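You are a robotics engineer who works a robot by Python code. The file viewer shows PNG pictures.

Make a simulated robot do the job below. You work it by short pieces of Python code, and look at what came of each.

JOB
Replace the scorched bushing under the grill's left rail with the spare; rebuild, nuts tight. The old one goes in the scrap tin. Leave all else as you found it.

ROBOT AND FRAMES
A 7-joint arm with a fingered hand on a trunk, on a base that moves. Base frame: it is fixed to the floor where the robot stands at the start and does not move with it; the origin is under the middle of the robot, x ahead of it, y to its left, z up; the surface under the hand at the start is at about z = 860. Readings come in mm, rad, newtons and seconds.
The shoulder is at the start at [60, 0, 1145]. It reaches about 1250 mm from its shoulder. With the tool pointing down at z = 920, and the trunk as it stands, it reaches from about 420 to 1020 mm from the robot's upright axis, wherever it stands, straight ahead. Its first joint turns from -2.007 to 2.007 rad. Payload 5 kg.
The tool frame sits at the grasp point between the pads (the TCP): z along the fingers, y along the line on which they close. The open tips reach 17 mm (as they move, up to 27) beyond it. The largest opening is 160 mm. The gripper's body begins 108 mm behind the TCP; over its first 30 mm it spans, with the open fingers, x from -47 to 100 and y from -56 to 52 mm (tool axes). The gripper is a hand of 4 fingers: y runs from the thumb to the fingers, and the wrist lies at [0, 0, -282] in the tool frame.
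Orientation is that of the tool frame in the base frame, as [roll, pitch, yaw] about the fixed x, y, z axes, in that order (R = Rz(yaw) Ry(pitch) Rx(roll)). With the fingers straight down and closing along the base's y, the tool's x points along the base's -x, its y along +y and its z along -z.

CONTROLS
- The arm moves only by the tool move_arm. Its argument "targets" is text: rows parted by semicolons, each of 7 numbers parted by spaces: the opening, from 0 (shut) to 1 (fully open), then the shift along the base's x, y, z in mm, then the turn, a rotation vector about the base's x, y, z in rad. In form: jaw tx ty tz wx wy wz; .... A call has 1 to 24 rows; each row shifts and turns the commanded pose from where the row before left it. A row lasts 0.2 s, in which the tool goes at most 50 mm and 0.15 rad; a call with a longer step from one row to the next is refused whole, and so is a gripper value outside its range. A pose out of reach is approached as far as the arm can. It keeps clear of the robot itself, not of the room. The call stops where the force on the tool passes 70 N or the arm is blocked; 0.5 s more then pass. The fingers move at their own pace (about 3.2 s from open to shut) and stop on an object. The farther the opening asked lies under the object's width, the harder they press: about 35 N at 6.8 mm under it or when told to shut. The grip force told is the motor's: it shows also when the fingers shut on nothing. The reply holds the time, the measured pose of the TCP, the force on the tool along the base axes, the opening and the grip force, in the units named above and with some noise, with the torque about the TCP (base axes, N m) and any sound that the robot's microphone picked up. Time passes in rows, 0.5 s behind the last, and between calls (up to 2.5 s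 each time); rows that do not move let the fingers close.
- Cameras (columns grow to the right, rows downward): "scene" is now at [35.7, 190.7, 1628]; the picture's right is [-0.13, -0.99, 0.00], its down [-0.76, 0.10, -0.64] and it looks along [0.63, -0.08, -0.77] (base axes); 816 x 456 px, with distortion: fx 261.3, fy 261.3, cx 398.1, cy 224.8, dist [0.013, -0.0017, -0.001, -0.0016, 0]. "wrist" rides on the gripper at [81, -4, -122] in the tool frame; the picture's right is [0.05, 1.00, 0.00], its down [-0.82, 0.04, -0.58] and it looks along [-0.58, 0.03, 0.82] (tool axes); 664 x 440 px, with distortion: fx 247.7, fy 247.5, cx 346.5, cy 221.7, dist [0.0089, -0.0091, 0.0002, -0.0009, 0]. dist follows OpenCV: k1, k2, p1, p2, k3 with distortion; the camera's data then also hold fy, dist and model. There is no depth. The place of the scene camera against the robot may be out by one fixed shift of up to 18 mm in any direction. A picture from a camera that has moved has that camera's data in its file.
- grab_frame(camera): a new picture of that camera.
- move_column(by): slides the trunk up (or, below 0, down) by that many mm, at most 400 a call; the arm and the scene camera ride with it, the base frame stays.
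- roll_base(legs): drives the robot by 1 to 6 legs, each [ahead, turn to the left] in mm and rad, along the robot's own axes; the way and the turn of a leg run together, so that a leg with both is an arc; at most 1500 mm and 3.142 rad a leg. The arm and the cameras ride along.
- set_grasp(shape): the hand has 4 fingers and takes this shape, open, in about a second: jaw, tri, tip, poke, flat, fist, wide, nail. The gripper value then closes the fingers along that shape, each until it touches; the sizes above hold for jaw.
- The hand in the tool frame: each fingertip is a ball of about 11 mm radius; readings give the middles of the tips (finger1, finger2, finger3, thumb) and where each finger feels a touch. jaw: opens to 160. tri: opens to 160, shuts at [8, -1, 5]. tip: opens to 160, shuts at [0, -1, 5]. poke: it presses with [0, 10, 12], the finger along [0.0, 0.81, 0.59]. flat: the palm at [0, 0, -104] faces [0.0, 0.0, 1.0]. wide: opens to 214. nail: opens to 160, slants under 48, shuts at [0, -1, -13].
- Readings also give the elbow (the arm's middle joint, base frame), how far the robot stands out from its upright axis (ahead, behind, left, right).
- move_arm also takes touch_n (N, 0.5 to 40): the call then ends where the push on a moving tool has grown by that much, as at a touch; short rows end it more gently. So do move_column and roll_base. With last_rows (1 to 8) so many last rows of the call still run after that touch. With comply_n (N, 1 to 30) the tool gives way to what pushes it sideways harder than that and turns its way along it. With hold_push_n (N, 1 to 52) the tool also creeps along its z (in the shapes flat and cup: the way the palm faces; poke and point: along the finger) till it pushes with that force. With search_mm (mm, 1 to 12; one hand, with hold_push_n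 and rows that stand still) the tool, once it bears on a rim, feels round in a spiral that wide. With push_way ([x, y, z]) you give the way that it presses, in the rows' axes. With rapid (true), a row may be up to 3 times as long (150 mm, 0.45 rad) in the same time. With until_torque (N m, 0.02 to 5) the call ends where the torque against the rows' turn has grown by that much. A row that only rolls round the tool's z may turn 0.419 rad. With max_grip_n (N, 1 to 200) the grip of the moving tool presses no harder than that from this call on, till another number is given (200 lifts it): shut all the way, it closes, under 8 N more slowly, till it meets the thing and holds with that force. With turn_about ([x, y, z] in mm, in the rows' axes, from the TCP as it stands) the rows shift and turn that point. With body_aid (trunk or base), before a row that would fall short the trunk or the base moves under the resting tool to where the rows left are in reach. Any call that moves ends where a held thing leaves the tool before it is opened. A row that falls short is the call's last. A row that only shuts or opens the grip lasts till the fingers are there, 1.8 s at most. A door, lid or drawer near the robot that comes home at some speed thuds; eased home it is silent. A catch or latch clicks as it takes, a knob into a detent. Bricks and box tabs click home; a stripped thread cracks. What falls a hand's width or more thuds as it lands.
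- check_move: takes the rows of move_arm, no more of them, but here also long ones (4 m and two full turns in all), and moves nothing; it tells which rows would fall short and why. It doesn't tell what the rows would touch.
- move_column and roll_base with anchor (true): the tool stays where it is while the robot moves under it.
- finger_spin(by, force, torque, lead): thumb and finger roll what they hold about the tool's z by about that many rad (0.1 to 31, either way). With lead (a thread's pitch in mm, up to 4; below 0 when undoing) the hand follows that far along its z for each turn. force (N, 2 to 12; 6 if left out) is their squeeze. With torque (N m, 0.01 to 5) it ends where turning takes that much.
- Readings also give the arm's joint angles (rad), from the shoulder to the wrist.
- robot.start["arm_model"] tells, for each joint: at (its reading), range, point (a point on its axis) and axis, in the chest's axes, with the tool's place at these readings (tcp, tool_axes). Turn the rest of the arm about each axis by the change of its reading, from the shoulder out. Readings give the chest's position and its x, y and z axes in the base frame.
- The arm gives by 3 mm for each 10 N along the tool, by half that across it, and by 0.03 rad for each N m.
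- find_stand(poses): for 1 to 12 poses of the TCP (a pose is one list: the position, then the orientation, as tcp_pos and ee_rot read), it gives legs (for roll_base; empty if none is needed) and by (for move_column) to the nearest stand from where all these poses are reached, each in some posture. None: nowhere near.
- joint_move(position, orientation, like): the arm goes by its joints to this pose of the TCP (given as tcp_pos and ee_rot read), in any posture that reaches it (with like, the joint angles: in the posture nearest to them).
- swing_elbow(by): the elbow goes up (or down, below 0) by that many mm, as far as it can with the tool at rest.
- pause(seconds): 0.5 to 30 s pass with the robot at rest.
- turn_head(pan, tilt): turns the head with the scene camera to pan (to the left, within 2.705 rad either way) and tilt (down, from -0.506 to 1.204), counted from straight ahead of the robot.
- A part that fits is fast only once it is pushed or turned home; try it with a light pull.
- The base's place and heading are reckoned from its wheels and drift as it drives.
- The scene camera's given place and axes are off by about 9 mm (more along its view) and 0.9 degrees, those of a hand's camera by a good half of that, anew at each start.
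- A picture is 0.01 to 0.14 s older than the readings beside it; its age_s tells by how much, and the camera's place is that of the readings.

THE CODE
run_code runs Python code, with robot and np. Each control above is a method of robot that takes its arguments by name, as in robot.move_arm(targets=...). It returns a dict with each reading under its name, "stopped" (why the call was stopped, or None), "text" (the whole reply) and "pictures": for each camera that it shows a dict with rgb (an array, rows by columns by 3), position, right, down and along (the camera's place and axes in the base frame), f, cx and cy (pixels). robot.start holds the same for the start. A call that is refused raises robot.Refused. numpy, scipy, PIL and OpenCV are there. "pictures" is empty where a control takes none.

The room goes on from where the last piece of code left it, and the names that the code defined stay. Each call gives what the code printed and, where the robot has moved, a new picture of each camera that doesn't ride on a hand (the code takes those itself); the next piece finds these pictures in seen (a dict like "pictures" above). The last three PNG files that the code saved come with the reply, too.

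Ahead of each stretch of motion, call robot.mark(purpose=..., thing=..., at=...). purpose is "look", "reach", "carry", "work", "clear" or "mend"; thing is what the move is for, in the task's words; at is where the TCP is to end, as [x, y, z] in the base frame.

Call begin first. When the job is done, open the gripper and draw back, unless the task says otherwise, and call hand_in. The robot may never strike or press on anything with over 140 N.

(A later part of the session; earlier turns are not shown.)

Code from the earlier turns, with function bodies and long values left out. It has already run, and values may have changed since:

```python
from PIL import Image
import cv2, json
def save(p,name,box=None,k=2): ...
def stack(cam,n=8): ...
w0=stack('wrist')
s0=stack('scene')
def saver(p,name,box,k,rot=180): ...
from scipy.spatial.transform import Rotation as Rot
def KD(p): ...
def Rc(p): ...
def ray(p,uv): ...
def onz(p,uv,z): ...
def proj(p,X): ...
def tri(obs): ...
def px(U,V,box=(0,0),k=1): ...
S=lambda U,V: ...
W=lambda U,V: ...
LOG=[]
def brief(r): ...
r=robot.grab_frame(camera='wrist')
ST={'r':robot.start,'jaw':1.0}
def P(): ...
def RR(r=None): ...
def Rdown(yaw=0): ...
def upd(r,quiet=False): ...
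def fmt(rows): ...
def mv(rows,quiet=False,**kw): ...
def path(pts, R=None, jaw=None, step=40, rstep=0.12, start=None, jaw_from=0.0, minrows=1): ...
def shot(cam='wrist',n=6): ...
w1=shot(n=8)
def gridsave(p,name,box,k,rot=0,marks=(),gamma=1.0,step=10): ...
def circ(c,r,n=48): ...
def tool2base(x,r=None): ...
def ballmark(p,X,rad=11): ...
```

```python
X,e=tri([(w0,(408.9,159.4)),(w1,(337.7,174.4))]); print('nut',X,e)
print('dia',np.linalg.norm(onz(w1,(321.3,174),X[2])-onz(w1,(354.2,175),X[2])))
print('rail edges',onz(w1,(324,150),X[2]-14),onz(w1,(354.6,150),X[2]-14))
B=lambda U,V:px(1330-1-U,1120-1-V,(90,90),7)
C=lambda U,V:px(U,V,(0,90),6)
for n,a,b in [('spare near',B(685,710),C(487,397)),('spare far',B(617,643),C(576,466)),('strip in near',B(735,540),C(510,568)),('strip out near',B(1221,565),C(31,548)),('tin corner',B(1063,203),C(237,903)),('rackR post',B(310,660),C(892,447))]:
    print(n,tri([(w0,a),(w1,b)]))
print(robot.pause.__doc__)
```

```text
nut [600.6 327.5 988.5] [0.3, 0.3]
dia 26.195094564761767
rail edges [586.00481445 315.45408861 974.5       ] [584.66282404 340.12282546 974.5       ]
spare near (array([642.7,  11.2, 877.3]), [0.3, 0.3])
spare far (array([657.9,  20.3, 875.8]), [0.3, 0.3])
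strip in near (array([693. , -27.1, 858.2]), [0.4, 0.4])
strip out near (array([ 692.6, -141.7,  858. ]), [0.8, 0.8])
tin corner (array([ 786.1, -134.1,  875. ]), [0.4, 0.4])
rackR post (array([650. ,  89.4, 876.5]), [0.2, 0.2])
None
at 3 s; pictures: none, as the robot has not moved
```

```python
robot.mark(purpose='reach',thing='back nut of the left rail',at=[600.6,327.5,1012])
mv(path([[600.6,327.0,1012]],R=Rdown(0),jaw=0.26,step=13,start=[600,333,1050]))
w2=shot(n=8)
ft=np.array(ST['r']['fingertips'])
gridsave(w2,'a.png',(260,130,440,250),7,gamma=.6,marks=[ballmark(w2,tool2base(ft[1]),10),ballmark(w2,tool2base(ft[3]),12.5),proj(w2,circ(X,13.1))])
save(w2,'w.png')
gridsave(w0,'b.png',(150,140,560,280),3,gamma=.5,marks=[ballmark(w0,tool2base(f,robot.start),rr) for f,rr in zip(robot.start['fingertips'],(10,10,10,12.5))])
```

```text
stopped=None | time=4.2 | tcp_pos=[597.9, 327.4, 1011.6] | ee_rot=[3.141, 0.0, 3.141] | contact_force=[-0.6, -0.1, 1.3] | moment=[0.04, -0.02, -0.03] | finger_gap=40.1 | finger_force=0.0
    fingertips: [[30.2, 119.3, -9.1], [0.2, 27.9, 6.5], [-29.2, 119.0, -8.9], [-0.9, -33.2, 3.4]] ; joints allow a turn about the tool's z of: [4.887, -2.793]
at 4 s; pictures: scene, a.png, w.png, b.png
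```

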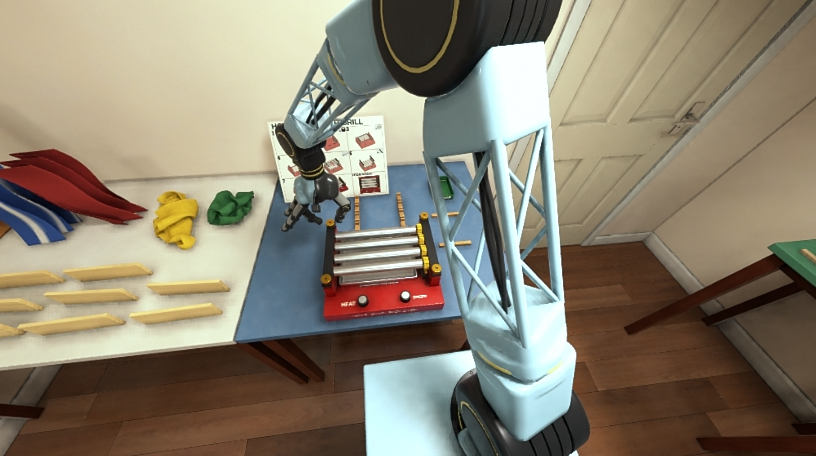

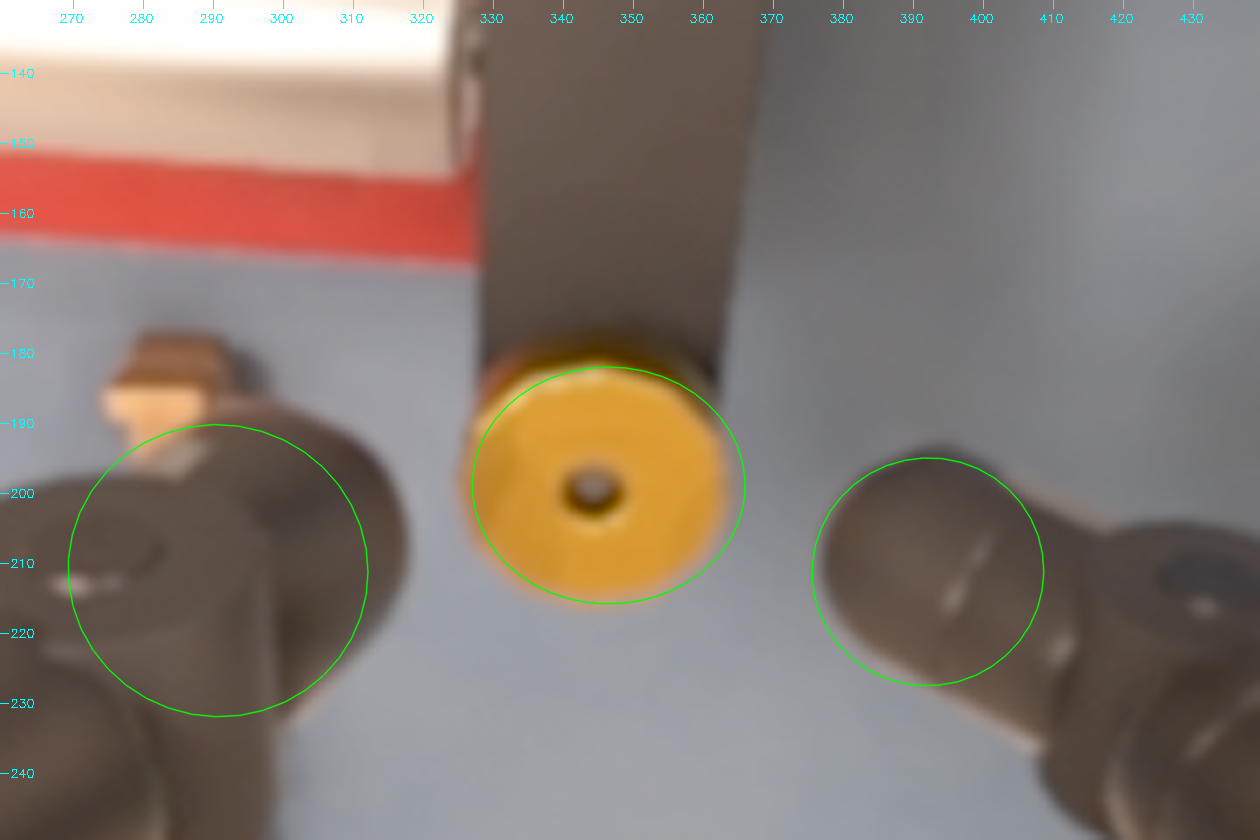

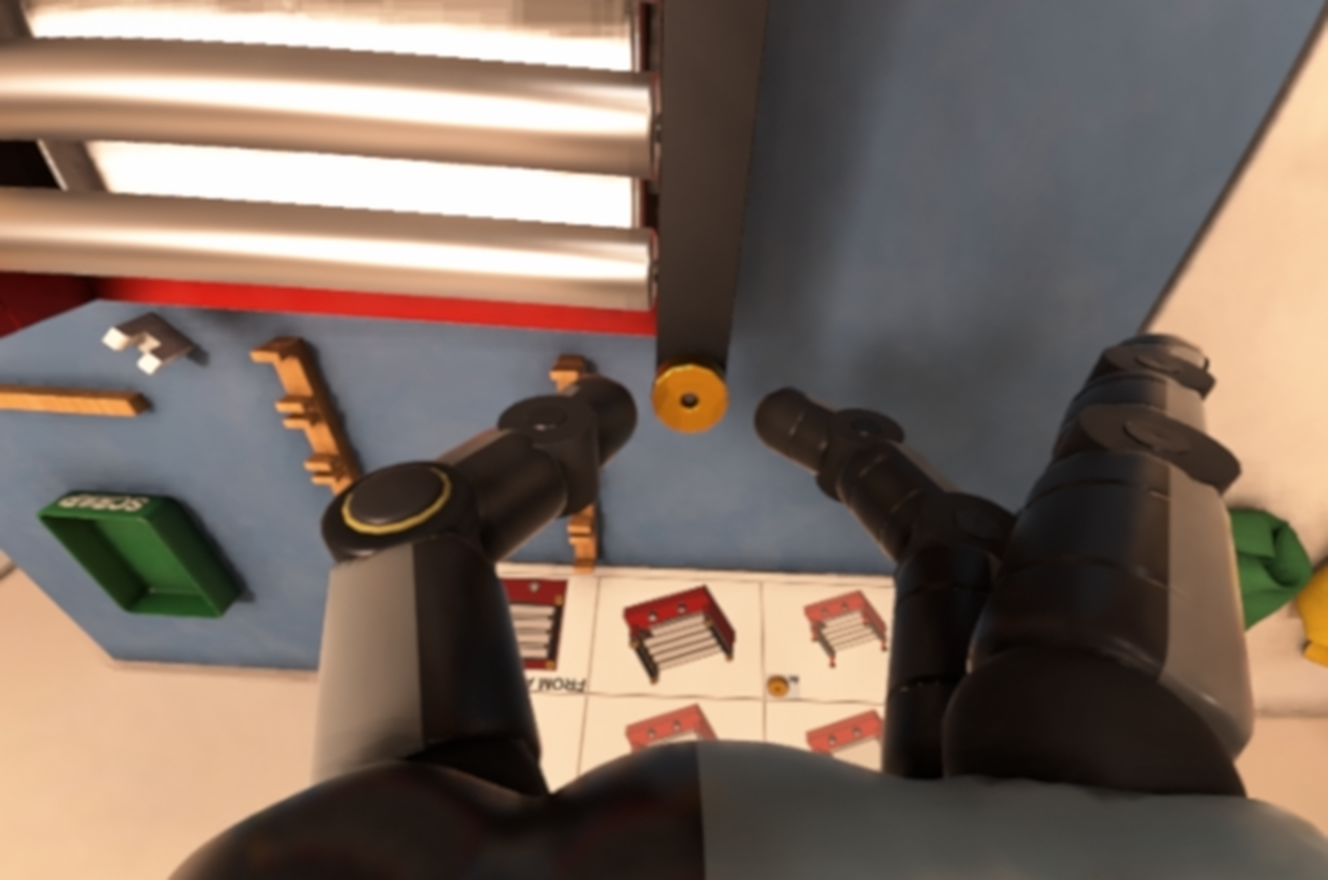

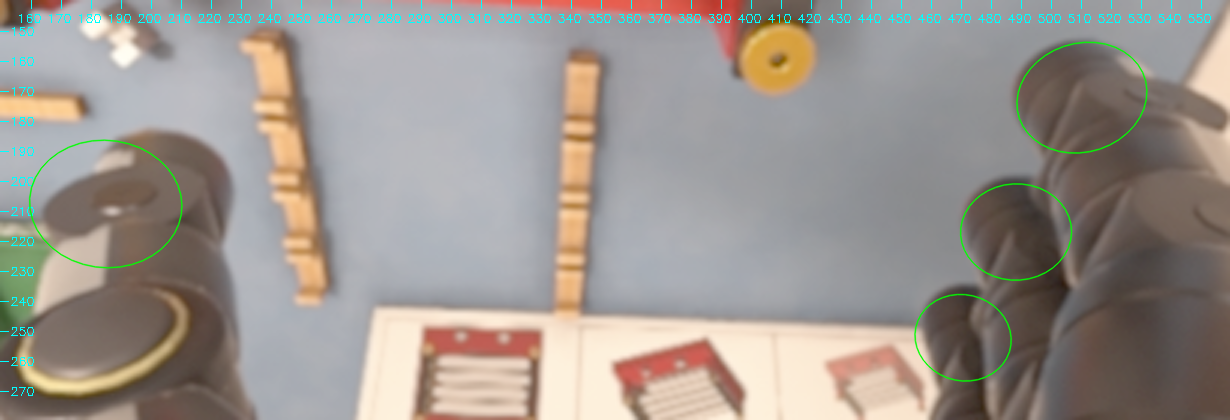

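```python
def camtool(p):
    r=p['r']; Rm=RR(r); return Rm.inv().apply(np.array(p['position'])-np.array(r['tcp_pos'])), Rm.inv().as_matrix()@Rc(p).T
for p in (w0,w1,w2): print(camtool(p)[0].round(2), Rot.from_matrix(camtool(p)[1]).as_rotvec().round(4), p['position'])
for i in range(4): print(robot.grab_frame(camera='wrist')['pictures']['wrist']['position'])
print(tri([(w0,(408.9,159.4)),(w1,(337.7,174.4)),(w2,(344.4,199.4))]))
print(tri([(w0,(408.9,159.4)),(w2,(344.4,199.4))]))
print(tri([(w1,(337.7,174.4)),(w2,(344.4,199.4))]))
# SIFT check of camera rotation
sift=cv2.SIFT_create(contrastThreshold=0.02)
def feats(p):
    g=cv2.cvtColor(p['rgb'],cv2.COLOR_RGB2GRAY); g=cv2.resize(g,None,fx=2,fy=2,interpolation=cv2.INTER_CUBIC)
    k,d=sift.detectAndCompute(g,None); return np.array([px(*x.pt,(0,0),2) for x in k]),d
def match(p,q):
    (k1,d1),(k2,d2)=feats(p),feats(q)
    m=cv2.BFMatcher().knnMatch(d1,d2,k=2); out=[]
    for a,b in m:
        if a.distance<.75*b.distance:
            u,v=k1[a.queryIdx],k2[a.trainIdx]
            if np.linalg.norm(u-v)>4:
                X,e=tri([(p,u),(q,v)])
                if max(e)<3 and 830<X[2]<1100: out.append((u,v,X,e))
    return out
for a,b in((w0,w1),(w0,w2),(w1,w2)):
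    m=match(a,b); print(len(m),np.mean([x[3][0] for x in m]))
```

```text
[  82.12   -2.8  -120.62] [-0.4932 -0.4658  1.466 ] [ 503.6  253.9 1249.6]
[  81.94   -2.79 -122.33] [-0.495  -0.4643  1.4652] [ 517.   330.  1171.4]
[  81.4    -3.98 -121.4 ] [-0.4906 -0.4683  1.4666] [ 516.5  323.4 1133. ]
[ 516.5  323.4 1133. ]
[ 516.5  323.4 1133. ]
[ 516.5  323.4 1133. ]
[ 516.5  323.4 1133. ]
(array([600. , 326.9, 989.8]), [0.6, 0.6, 0.8])
(array([599.4, 326.4, 991.3]), [0.6, 0.6])
(array([601.2, 326.8, 987. ]), [0.6, 0.6])
86 0.6348837209302327
51 0.9980392156862746
146 0.8438356164383563
at 4 s; pictures: none, as the robot has not moved
```

```python
from scipy.optimize import least_squares
def edgepts(p,vs,u0f,hw=4):
    g=p['rgb'].astype(float); out=[]
    for v in vs:
        u0=int(round(u0f(v))); row=g[v-1:v+2,u0-hw-1:u0+hw+2].mean(0); d=np.linalg.norm(row[2:]-row[:-2],axis=1); i=int(np.argmax(d[1:-1]))+1
        o=(d[i-1]-d[i+1])/(2*(d[i-1]-2*d[i]+d[i+1])); out.append((u0-hw+i+o,v))
    return np.array(out)
e0=edgepts(w0,range(10,145,10),lambda v:456+(420-456)*v/145)
print(e0.round(1).tolist())
for z in (970,975,980,985):
    print(z,np.round([onz(w0,u,z)[:2] for u in e0[[0,6,-1]]],1).tolist(),onz(w2,(362.8,180),z)[:2].round(1),onz(w2,(368.5,135),z)[:2].round(1),onz(w2,(328.4,175),z)[:2].round(1))
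gridsave(w0,'a.png',(100,100,200,170),12,gamma=.5)
gridsave(w2,'b.png',(290,20,400,225),6,gamma=.6)
```

```text
[[453.0, 10.0], [450.8, 20.0], [448.2, 30.0], [445.9, 40.0], [443.6, 50.0], [440.9, 60.0], [438.6, 70.0], [436.2, 80.0], [433.7, 90.0], [431.2, 100.0], [429.0, 110.0], [426.4, 120.0], [423.9, 130.0], [421.4, 140.0]]
970 [[473.0, 344.7], [517.6, 343.8], [584.8, 342.3]] [594.5 339. ] [562.6 339.8] [591.9 314.2]
975 [[473.6, 343.0], [517.3, 342.2], [583.3, 340.8]] [592.1 338.5] [561.1 339.3] [589.5 314.5]
980 [[474.1, 341.4], [517.1, 340.6], [581.9, 339.2]] [589.7 338. ] [559.7 338.8] [587.2 314.7]
985 [[474.7, 339.8], [516.8, 339.0], [580.4, 337.6]] [587.3 337.5] [558.3 338.3] [584.9 315. ]
at 4 s; pictures: a.png, b.png
```

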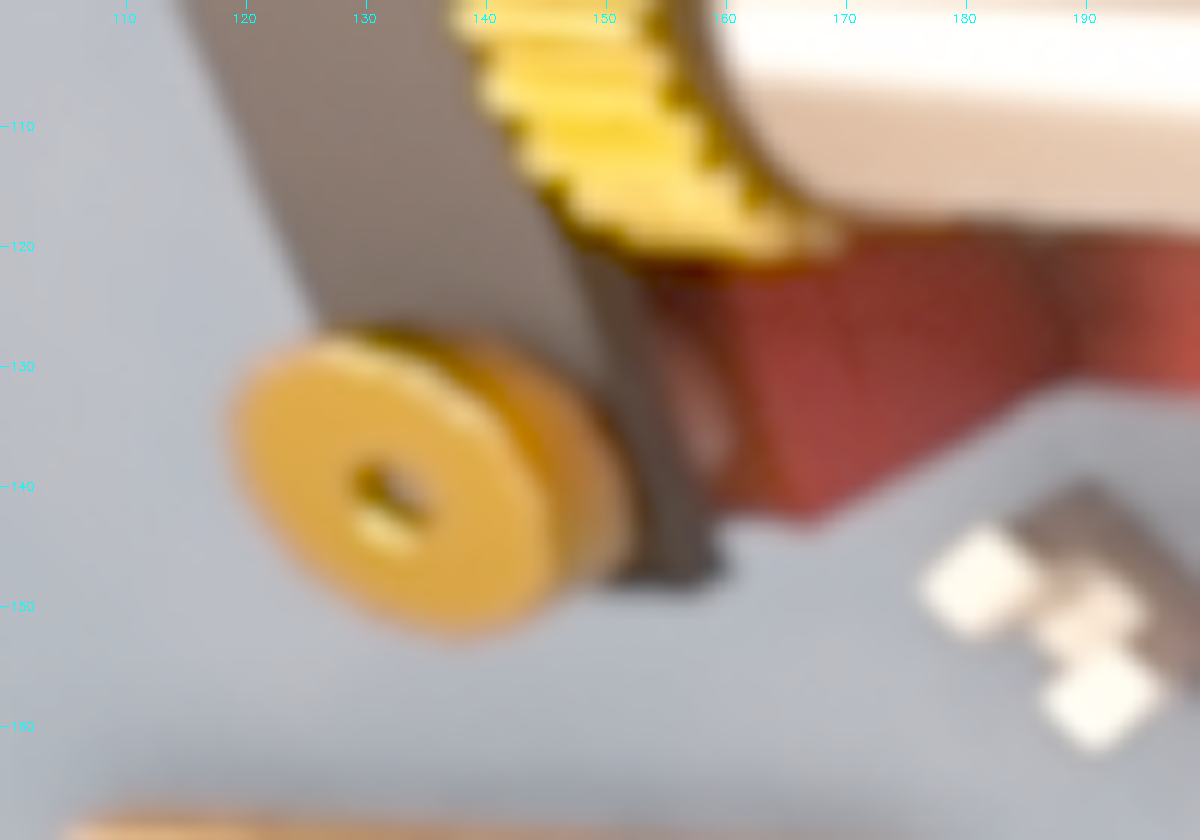

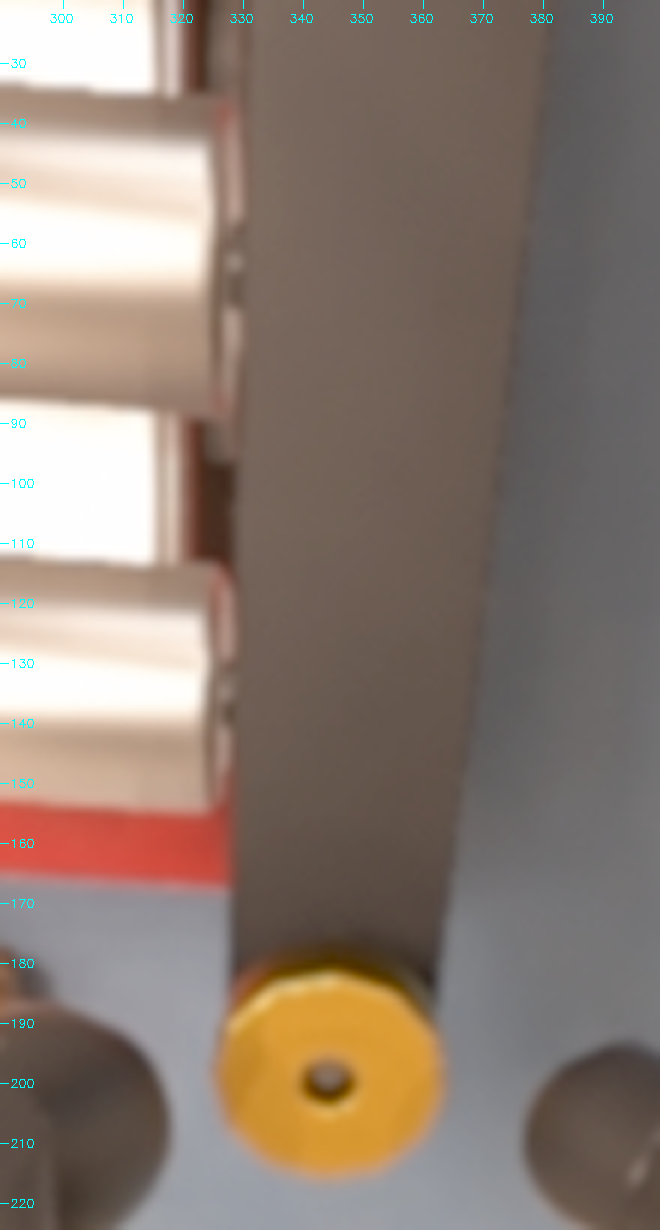

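```python
NBR=onz(w0,(132.3,140.3),989); print(NBR)
m=[proj(w0,circ(NBR,13)),proj(w0,circ(NBR-[0,0,12],13))]
gridsave(w0,'a.png',(105,115,175,165),14,gamma=.5,marks=m)
gridsave(w0,'b.png',(220,140,370,255),8,gamma=.8)
gridsave(w1,'c.png',(130,140,320,280),7,gamma=.8)
```

```text
[595.04078191  35.36821916 989.        ]
at 4 s; pictures: a.png, b.png, c.png
```

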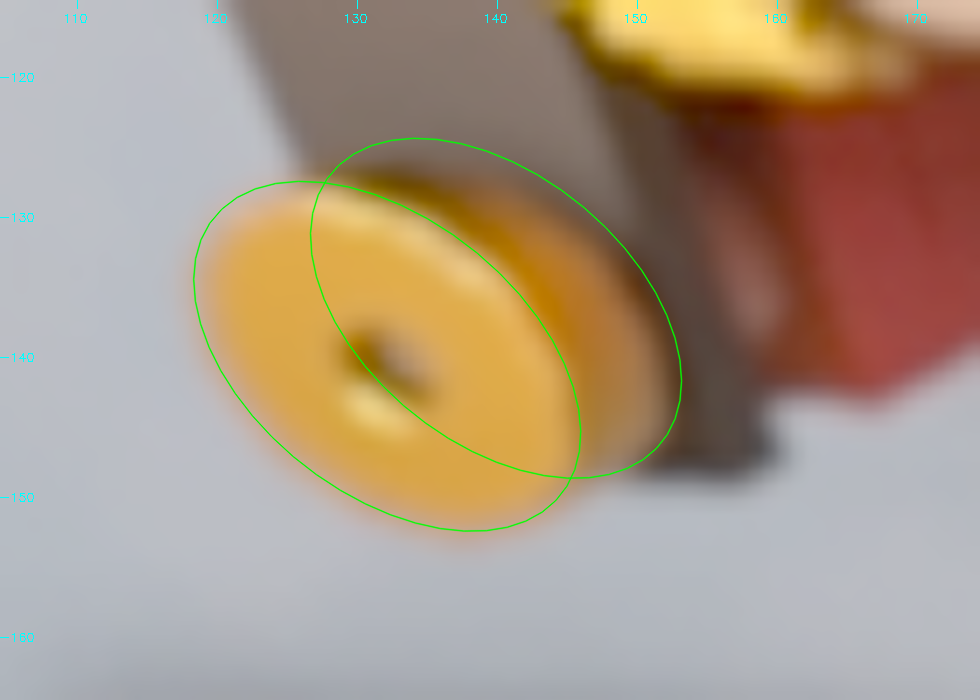

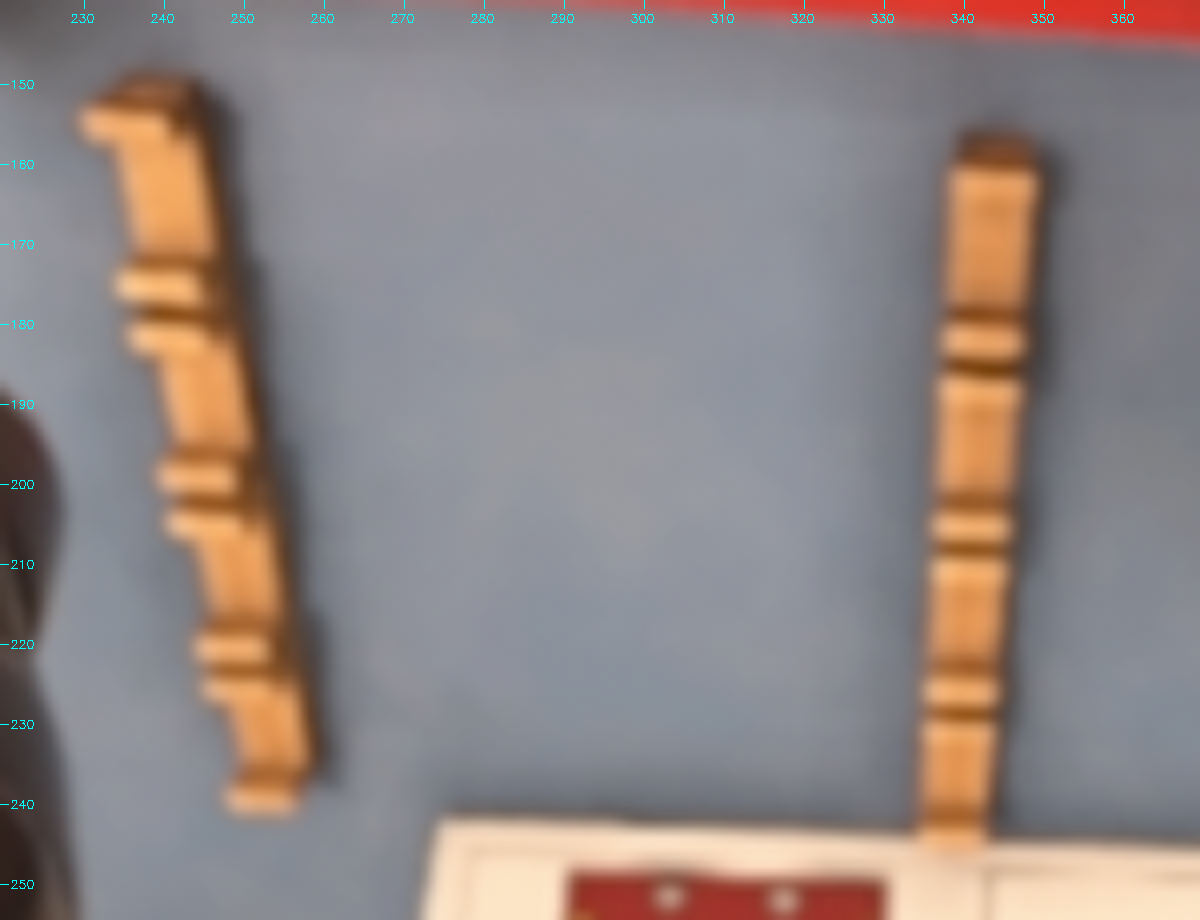

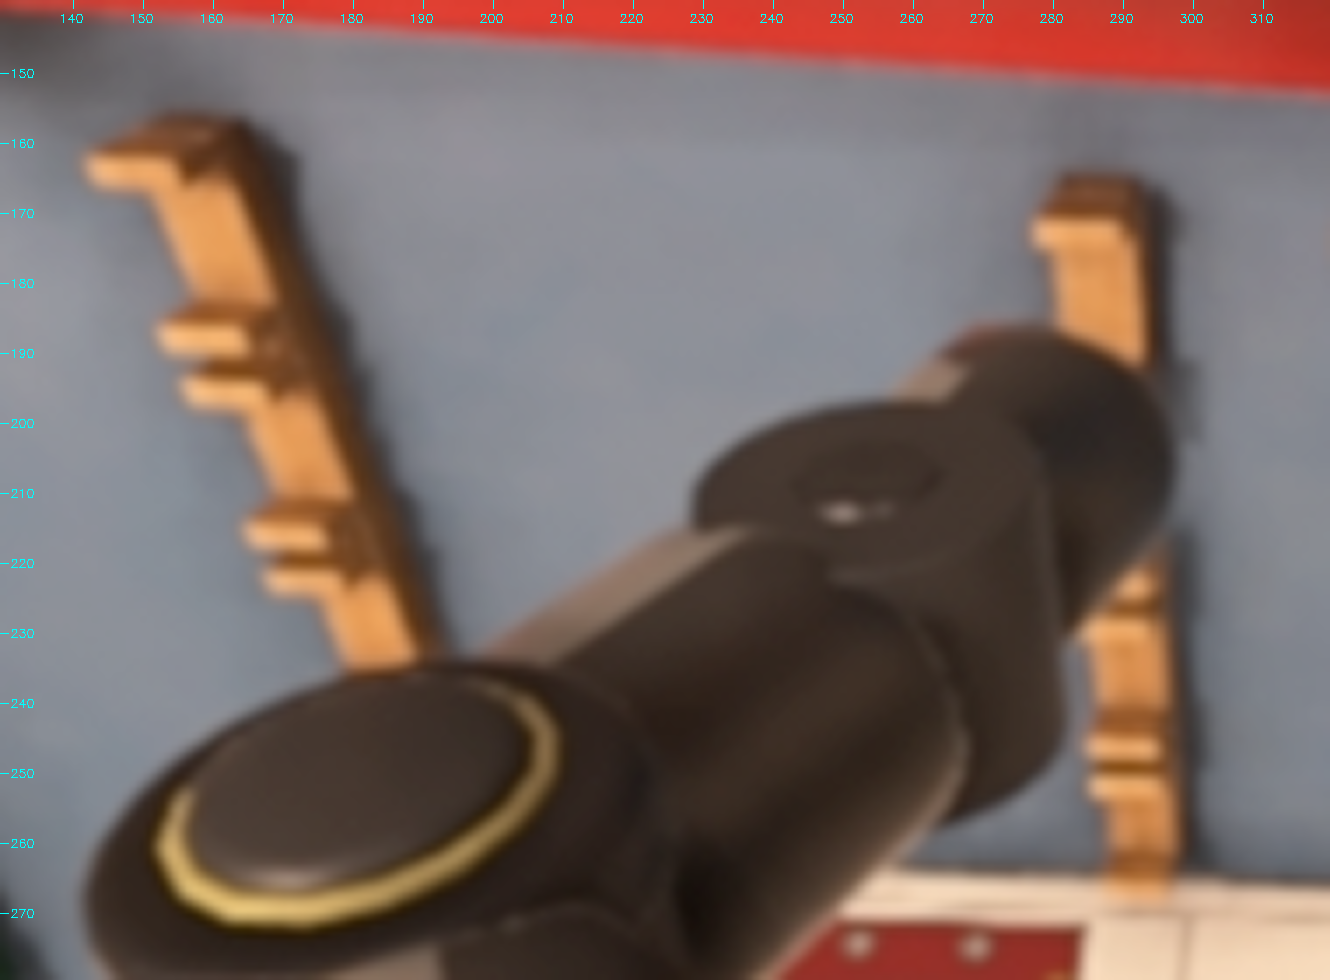

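```python
def corr(p,c,d=None):
    # c: camera rot (cam frame,3) + translation (cam frame,3); d: per-view tool pose noise (rot base 3, shift 3)
    M=Rc(p).T; pos=np.array(p['position'],float)
    pos=pos+M@c[3:6]; M=M@Rot.from_rotvec(c[:3]).as_matrix()
    if d is not None:
        t=np.array(p['r']['tcp_pos'],float); Q=Rot.from_rotvec(d[:3]).as_matrix()
        pos=t+Q@(pos-t)+d[3:6]; M=Q@M
    q=dict(p); q.update(position=pos,right=M[:,0],down=M[:,1],along=M[:,2]); return q
def nrm(p,uv):
    K,D=KD(p); n=cv2.undistortPoints(np.array(uv,float).reshape(-1,1,2),K,D)[:,0]; n=np.c_[n,np.ones(len(n))]; return n/np.linalg.norm(n,axis=1)[:,None]
PAIRS={}
def addpair(p,q,extra=()):
    m=match(p,q); u=[x[0] for x in m]+[e[0] for e in extra]*4; v=[x[1] for x in m]+[e[1] for e in extra]*4
    PAIRS[(id(p),id(q))]=(p,q,nrm(p,u),nrm(q,v)); print(len(m))
TIPS=[(w2,(393.6,209.5),[0.1,28.2,6.2]),(w0,(488.7,215.3),[0.1,90,6.6])]
def BA(extra=None,verbose=True):
    views={}
    for p,q,_,_ in PAIRS.values(): views[id(p)]=p; views[id(q)]=q
    ids=list(views)
    def res(x):
        c=x[:6]; D={i:x[6+6*k:12+6*k] for k,i in enumerate(ids)}; Cs={i:corr(views[i],c,D[i]) for i in ids}
        out=[c[:3]/0.006,c[3:]/np.array([2.5,2.5,4])]
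        for i in ids: out+=[D[i][:3]/0.002,D[i][3:]/0.5]
        for p,q,a,b in PAIRS.values():
            A,Bq=Cs[id(p)],Cs[id(q)]; da=a@Rc(A); db=b@Rc(Bq); t=Bq['position']-A['position']; t=t/np.linalg.norm(t)
            n1=np.cross(t,da); n2=np.cross(t,db); e=np.sum(n1*db,1)/np.sqrt(np.sum(n1**2,1)+np.sum(n2**2,1))*247/0.3
            out.append(np.sign(e)*np.sqrt(2*np.log1p(e**2/2)))
        for p,uv,f in TIPS: out.append((proj(corr(p,c),tool2base(f,p['r']))-uv)/1.2)
        if extra: out.append(extra(c,Cs))
        return np.concatenate(out)
    sol=least_squares(res,np.zeros(6+6*len(ids)),x_scale=np.tile([.003]*3+[1.]*3,1+len(ids)))
    x=sol.x; cov=np.linalg.inv(sol.jac.T@sol.jac)
    if verbose: print('cam',x[:3].round(4),x[3:6].round(2),'sd',np.sqrt(np.diag(cov))[:6].round(4),'rms',np.sqrt(np.mean(sol.fun**2)).round(2))
    return x[:6],{i:corr(views[i],x[:6],x[6+6*k:12+6*k]) for k,i in enumerate(ids)},{i:x[6+6*k:12+6*k] for k,i in enumerate(ids)}
n0,n1,n2=(408.9,159.4),(337.7,174.4),(344.4,199.4)
addpair(w0,w1,[(n0,n1)]);addpair(w0,w2,[(n0,n2)]);addpair(w1,w2,[(n1,n2)])
CAL,CS,DS=BA()
for d in DS.values(): print(d.round(4))
c0,c1,c2=CS[id(w0)],CS[id(w1)],CS[id(w2)]
print(tri([(c0,n0),(c1,n1),(c2,n2)]))
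b8=lambda U,V:px(U,V,(220,140),8); c7=lambda U,V:px(U,V,(130,140),7)
for n,a,b in [('R post1',b8(124,124),c7(134,171)),('R post2',b8(160,286),c7(202,338)),('R post3',b8(168,339),c7(223,393)),('R post4',b8(198,476),c7(287,534)),('R post5',b8(204,523),c7(303,581)),('L post1',b8(995,183),c7(1077,232)),('L post6',b8(962,692),c7(1124,747)),('L post7',b8(961,736),c7(1125,788)),('R foot',b8(192,77),c7(235,118)),('L foot',b8(1033,137),c7(1135,179))]:
    print(n,tri([(c0,a),(c1,b)]))
```

```text
86
51
146
cam [-0.0016 -0.007  -0.004 ] [ 0.25  1.22 -1.46] sd [0.0045 0.0044 0.0049 1.0816 0.8197 2.2131] rms 0.85
[-0.0023 -0.0005  0.0004  0.036  -0.3173 -0.2334]
[-0.0007 -0.0007 -0.0014  0.1454 -0.1701  0.1685]
[ 0.002   0.0011  0.001  -0.1814  0.4874  0.065 ]
(array([602.7, 325.8, 987. ]), [0.0, 0.1, 0.1])
R post1 (array([652.2,  84.1, 877. ]), [0.2, 0.2])
R post2 (array([684.9,  85.4, 879.4]), [0.1, 0.1])
R post3 (array([697.2,  84.5, 878.9]), [0.1, 0.1])
R post4 (array([731.1,  83.9, 877.5]), [0.2, 0.2])
R post5 (array([743.2,  82.9, 877.5]), [0.2, 0.2])
L post1 (array([653.3, 254.1, 880.2]), [0.0, 0.0])
L post6 (array([779.9, 252. , 877.4]), [0.0, 0.0])
L post7 (array([790.4, 252. , 880. ]), [0.4, 0.4])
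R foot (array([649.6,  90.6, 856.3]), [0.2, 0.2])
L foot (array([650.4, 261.4, 861.7]), [0.1, 0.1])
at 4 s; pictures: none, as the robot has not moved
```

```python
robot.mark(purpose='reach',thing='back nut of the left rail',at=[601.5,327.3,988.5])
mv(path([[601.5,327.3,988.5]],R=Rdown(0),step=8),touch_n=5)
w3=shot(n=6); print(w3['position'])
q=corr(w3,CAL)
gridsave(w3,'a.png',(280,160,420,260),9,gamma=.6,marks=[proj(q,circ([602.7,325.8,987],13)),proj(q,tool2base([0,-1,0.5]))])
```

```text
stopped=None | time=5.5 | tcp_pos=[602.7, 328.4, 987.1] | ee_rot=[-3.141, 0.0, 3.141] | contact_force=[0.1, -0.4, 0.6] | moment=[0.05, -0.01, 0.02] | finger_gap=43.2 | finger_force=0.1
    fingertips: [[30.0, 123.8, -13.9], [0.2, 30.7, 6.1], [-30.3, 124.8, -13.3], [-0.9, -33.2, 3.4]] ; joints allow a turn about the tool's z of: [4.887, -2.793]
[ 520.8  325.1 1110.4]
at 6 s; pictures: scene, a.png
```

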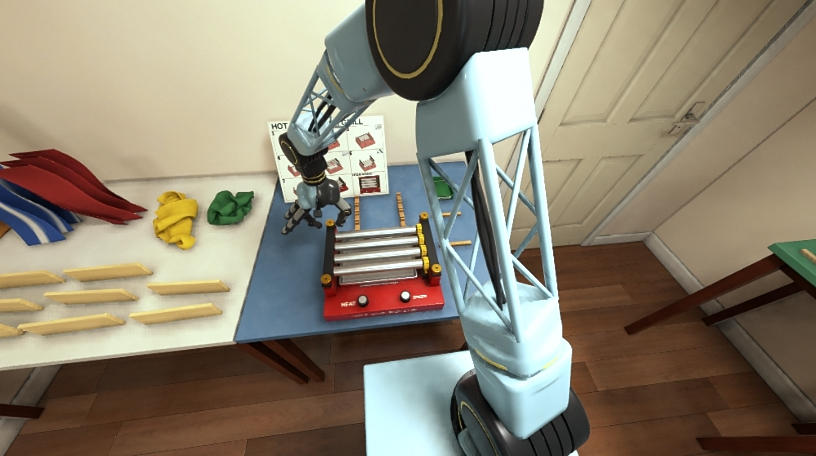

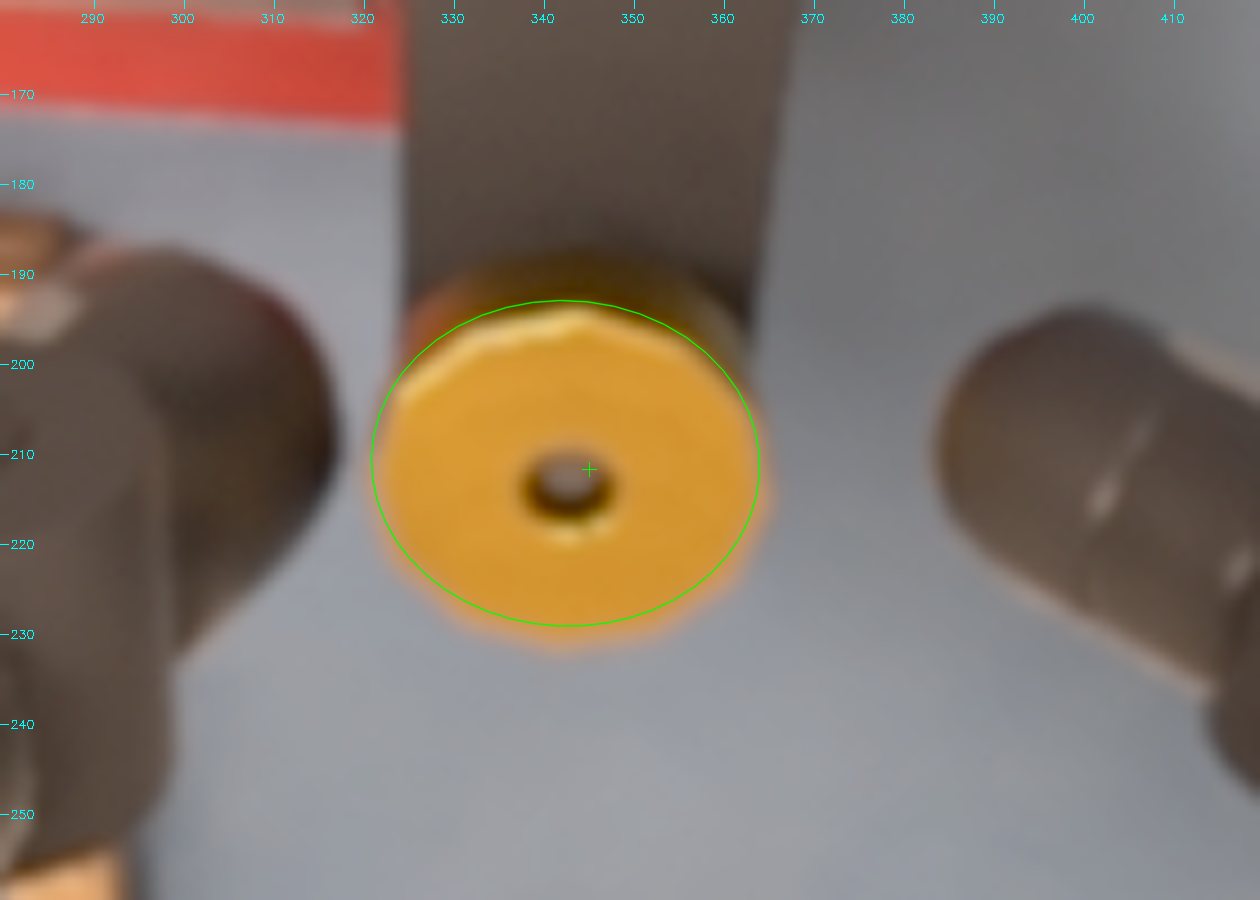

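```python
robot.mark(purpose='work',thing='back nut of the left rail',at=[602.7,327,988])
mv([[0.0,0.3,-1.4,0,0,0,0],[0,0,0,0,0,0,0],[0,0,0,0,0,0,0]],max_grip_n=8)
w4=shot(n=4); print(w4['position'])
r=upd(robot.finger_spin(by=-6.3,force=8,lead=-1.5))
w5=shot(n=4); print(w5['position'])
gridsave(w4,'a.png',(280,160,420,260),7,gamma=.6); gridsave(w5,'b.png',(280,160,420,260),7,gamma=.6)
```

```text
stopped=None | time=6.6 | tcp_pos=[603.6, 326.3, 988.0] | ee_rot=[3.141, 0.0, 3.141] | contact_force=[0.3, -1.4, -0.3] | moment=[-0.02, 0.01, -0.01] | finger_gap=27.9 | finger_force=0.0
    mean force: [0.02, -0.44, -0.66] ; fingertips: [[30.0, 123.8, -13.9], [-0.4, 22.4, 5.3], [-30.3, 124.8, -13.3], [0.3, -27.8, 3.6]] ; touch: [-, -, -, [4.0, -16.1, 4.2]] ; joints allow a turn about the tool's z of: [4.887, -2.793]
[ 520.9  322.1 1109.1]
stopped=the grip shut on nothing | time=47.0 | tcp_pos=[582.4, 322.0, 1007.3] | ee_rot=[3.139, 0.005, -0.222] | contact_force=[-3.1, 4.0, 2.1] | moment=[0.06, 0.04, 0.06] | finger_gap=0.0 | finger_force=8.3
    fingertips: [[29.8, 120.2, -11.0], [-0.3, 5.7, 5.7], [-29.9, 121.7, -12.7], [0.3, -13.3, 3.7]] ; fingers rolled: -3.683 ; strokes: 6
[ 660.8  308.2 1128.2]
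at 47 s; pictures: scene, a.png, b.png
```

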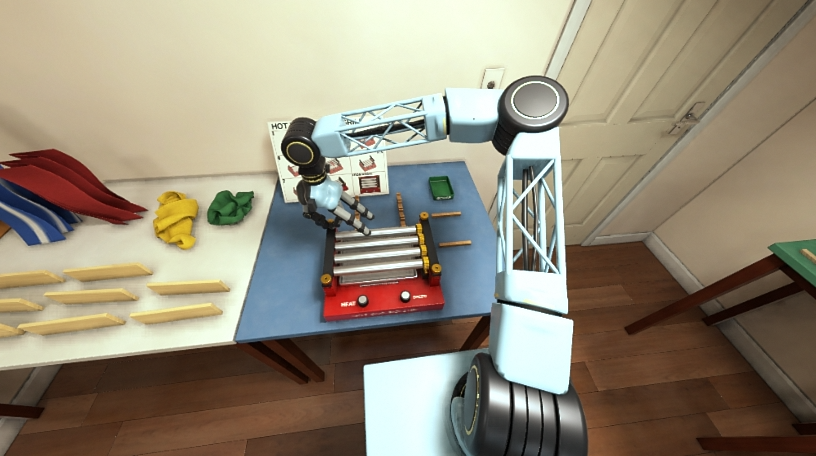

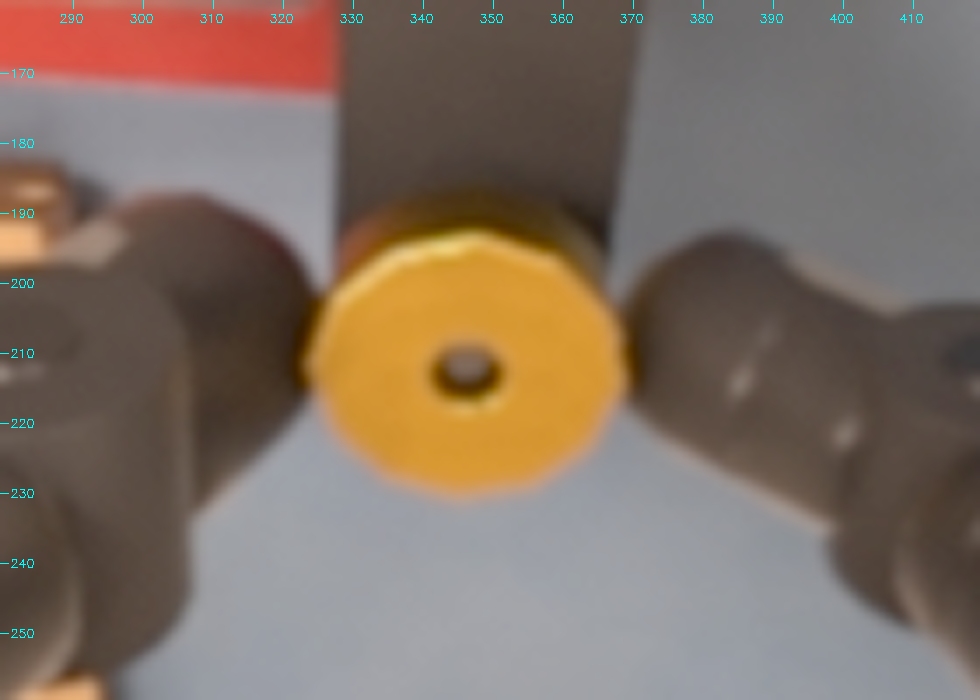

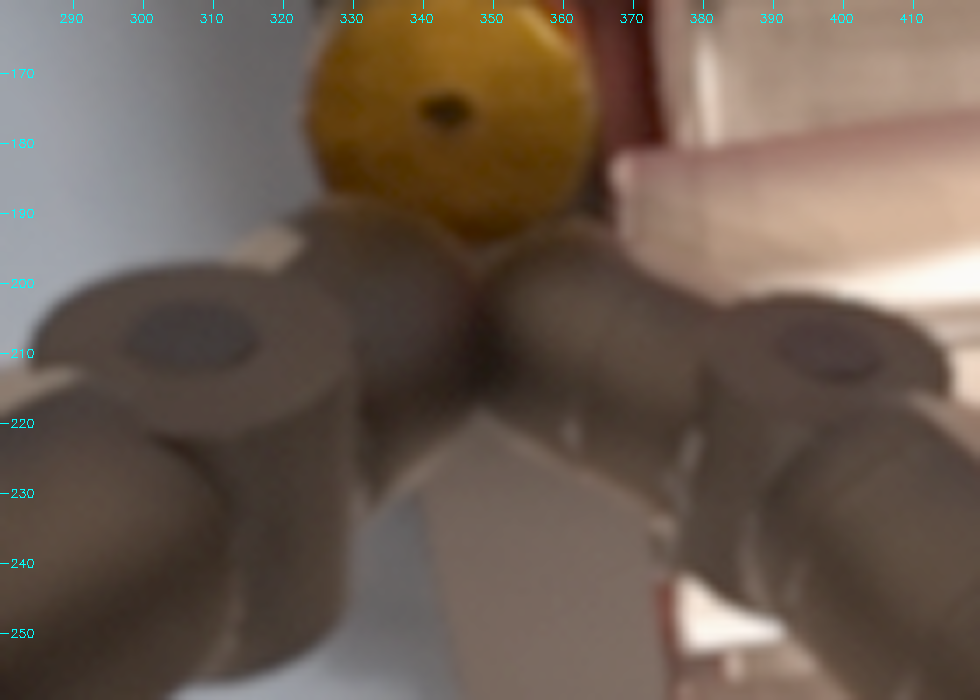

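```python
print(r['text'])
w6=shot(n=6); s1=shot('scene',6); print(w6['position'],s1['position'])
save(w6,'w.png')
saver(s1,'a.png',(300,195,460,335),7,0); saver(s0,'b.png',(300,195,460,335),7,0)
```

```text
time: 47.0
tcp_pos: [582.4, 322.0, 1007.3]
ee_rot: [3.139, 0.005, -0.222]
contact_force: [-3.1, 4.0, 2.1]
moment: [0.06, 0.04, 0.06]
finger_gap: 0.0
finger_force: 8.3
shape: tip
fingertips: [[29.8, 120.2, -11.0], [-0.3, 5.7, 5.7], [-29.9, 121.7, -12.7], [0.3, -13.3, 3.7]]
joint angles: [0.38, 1.119, 1.508, 1.897, -1.148, 1.379, -3.03]
elbow: [492.7, -125.2, 1362.3]
trunk travel left (down, up): [-500.0, 490.0]
robot x, y, heading: [1.6, -0.2, 0.002]
stands out: [689.0, 310.0, 394.0, 350.0]
chest position: [0.0, 1.1, 1145.2]
chest axes: [[1.0, 0.0002, -0.0001], [-0.0002, 1.0, -0.0002], [0.0001, 0.0002, 1.0]]
head pan, tilt: [-0.133, 0.876]
fingers rolled: -3.683
strokes: 6
stopped: the grip shut on nothing
[ 660.8  308.2 1128.2] [  35.7  190.7 1627.9]
at 47 s; pictures: w.png, a.png, b.png
```

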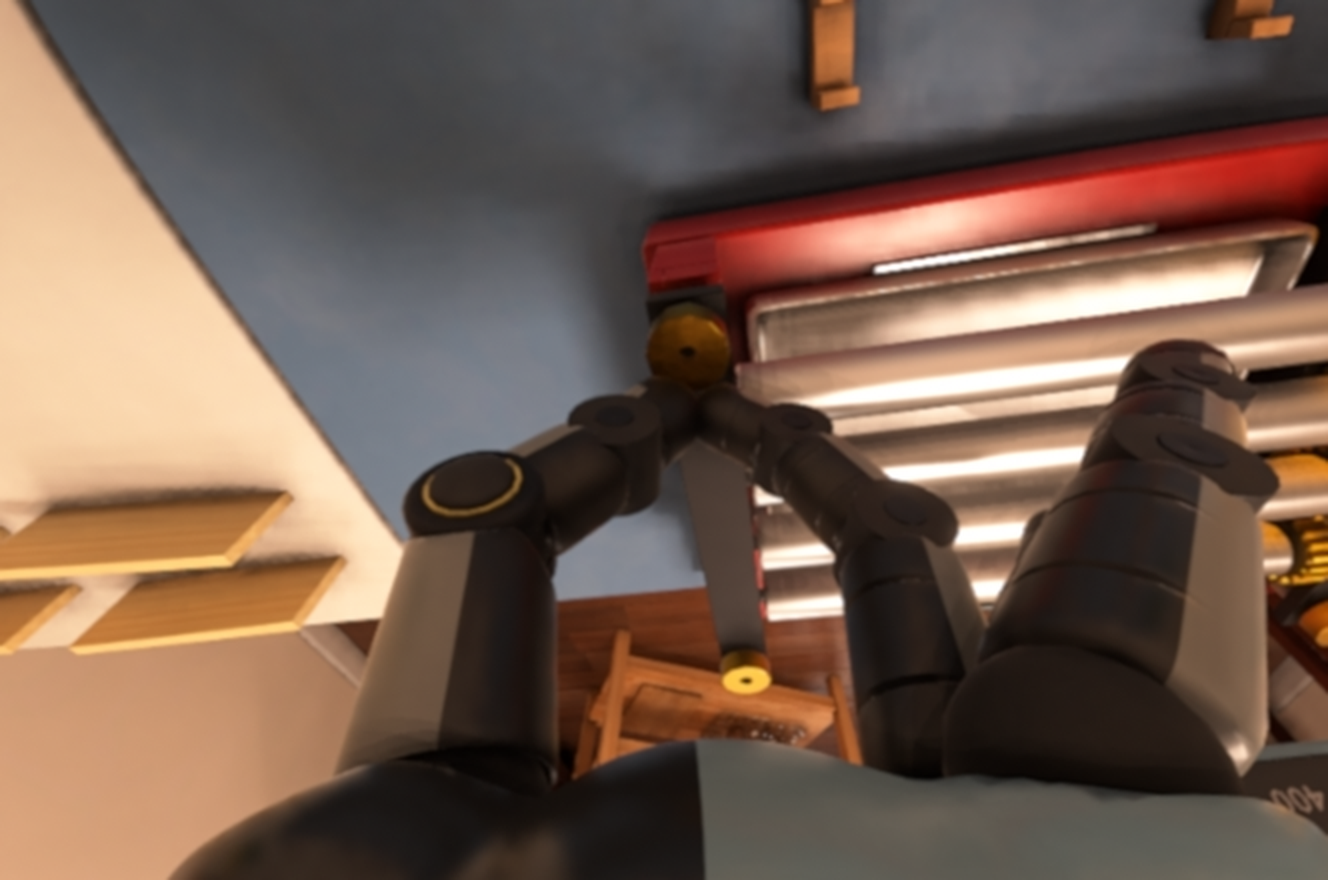

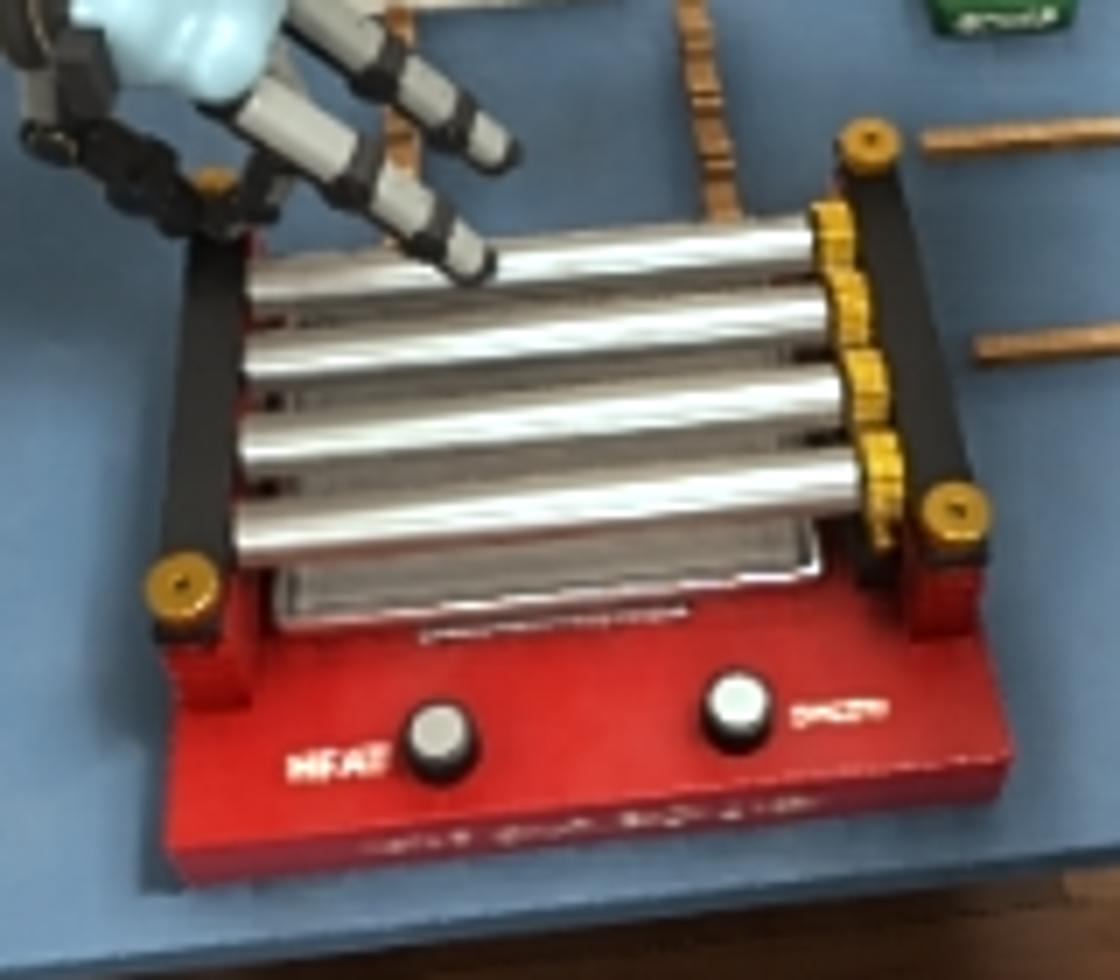

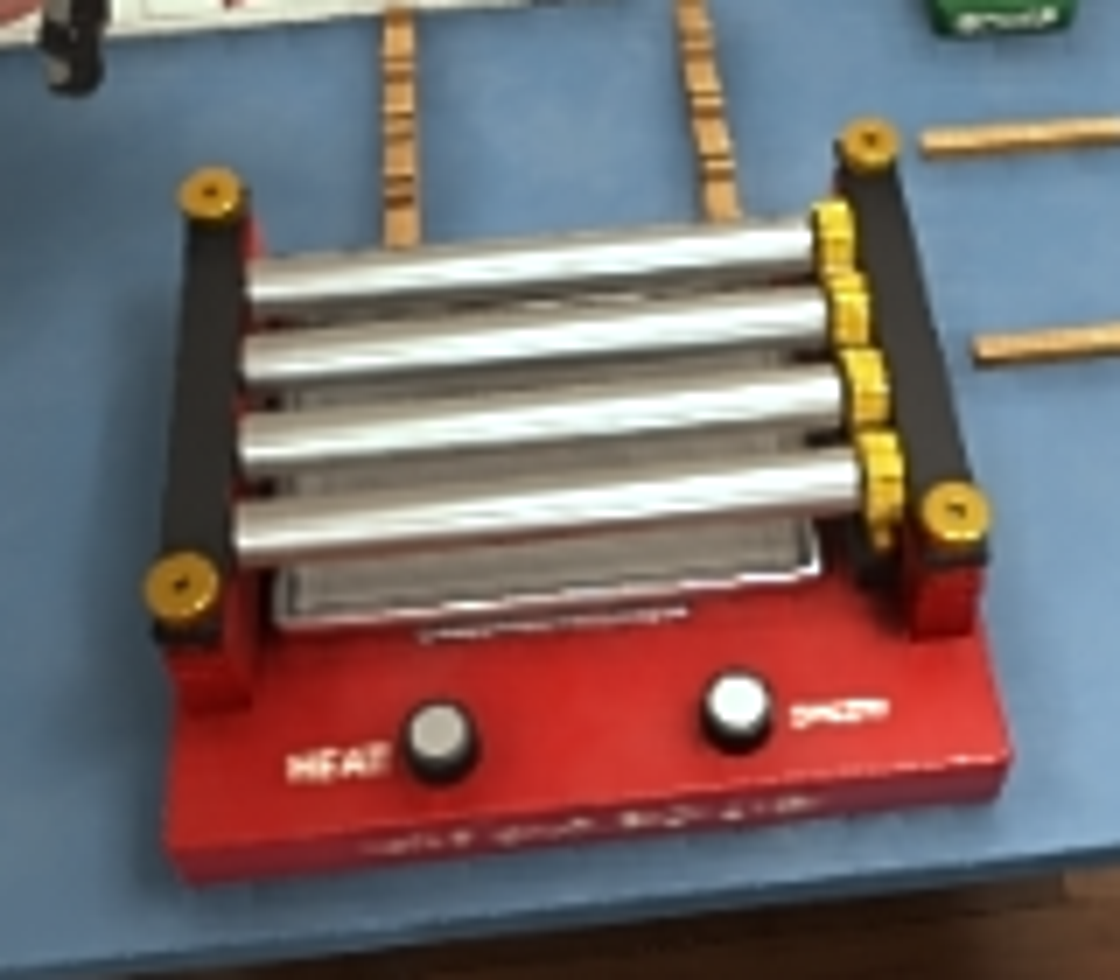

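```python
gridsave(w6,'a.png',(300,100,440,210),9,gamma=.5)
gridsave(w6,'b.png',(390,0,664,80),5,gamma=.6)
gridsave(w6,'c.png',(330,260,420,360),11,gamma=.6)
```

```text
at 47 s; pictures: a.png, b.png, c.png
```

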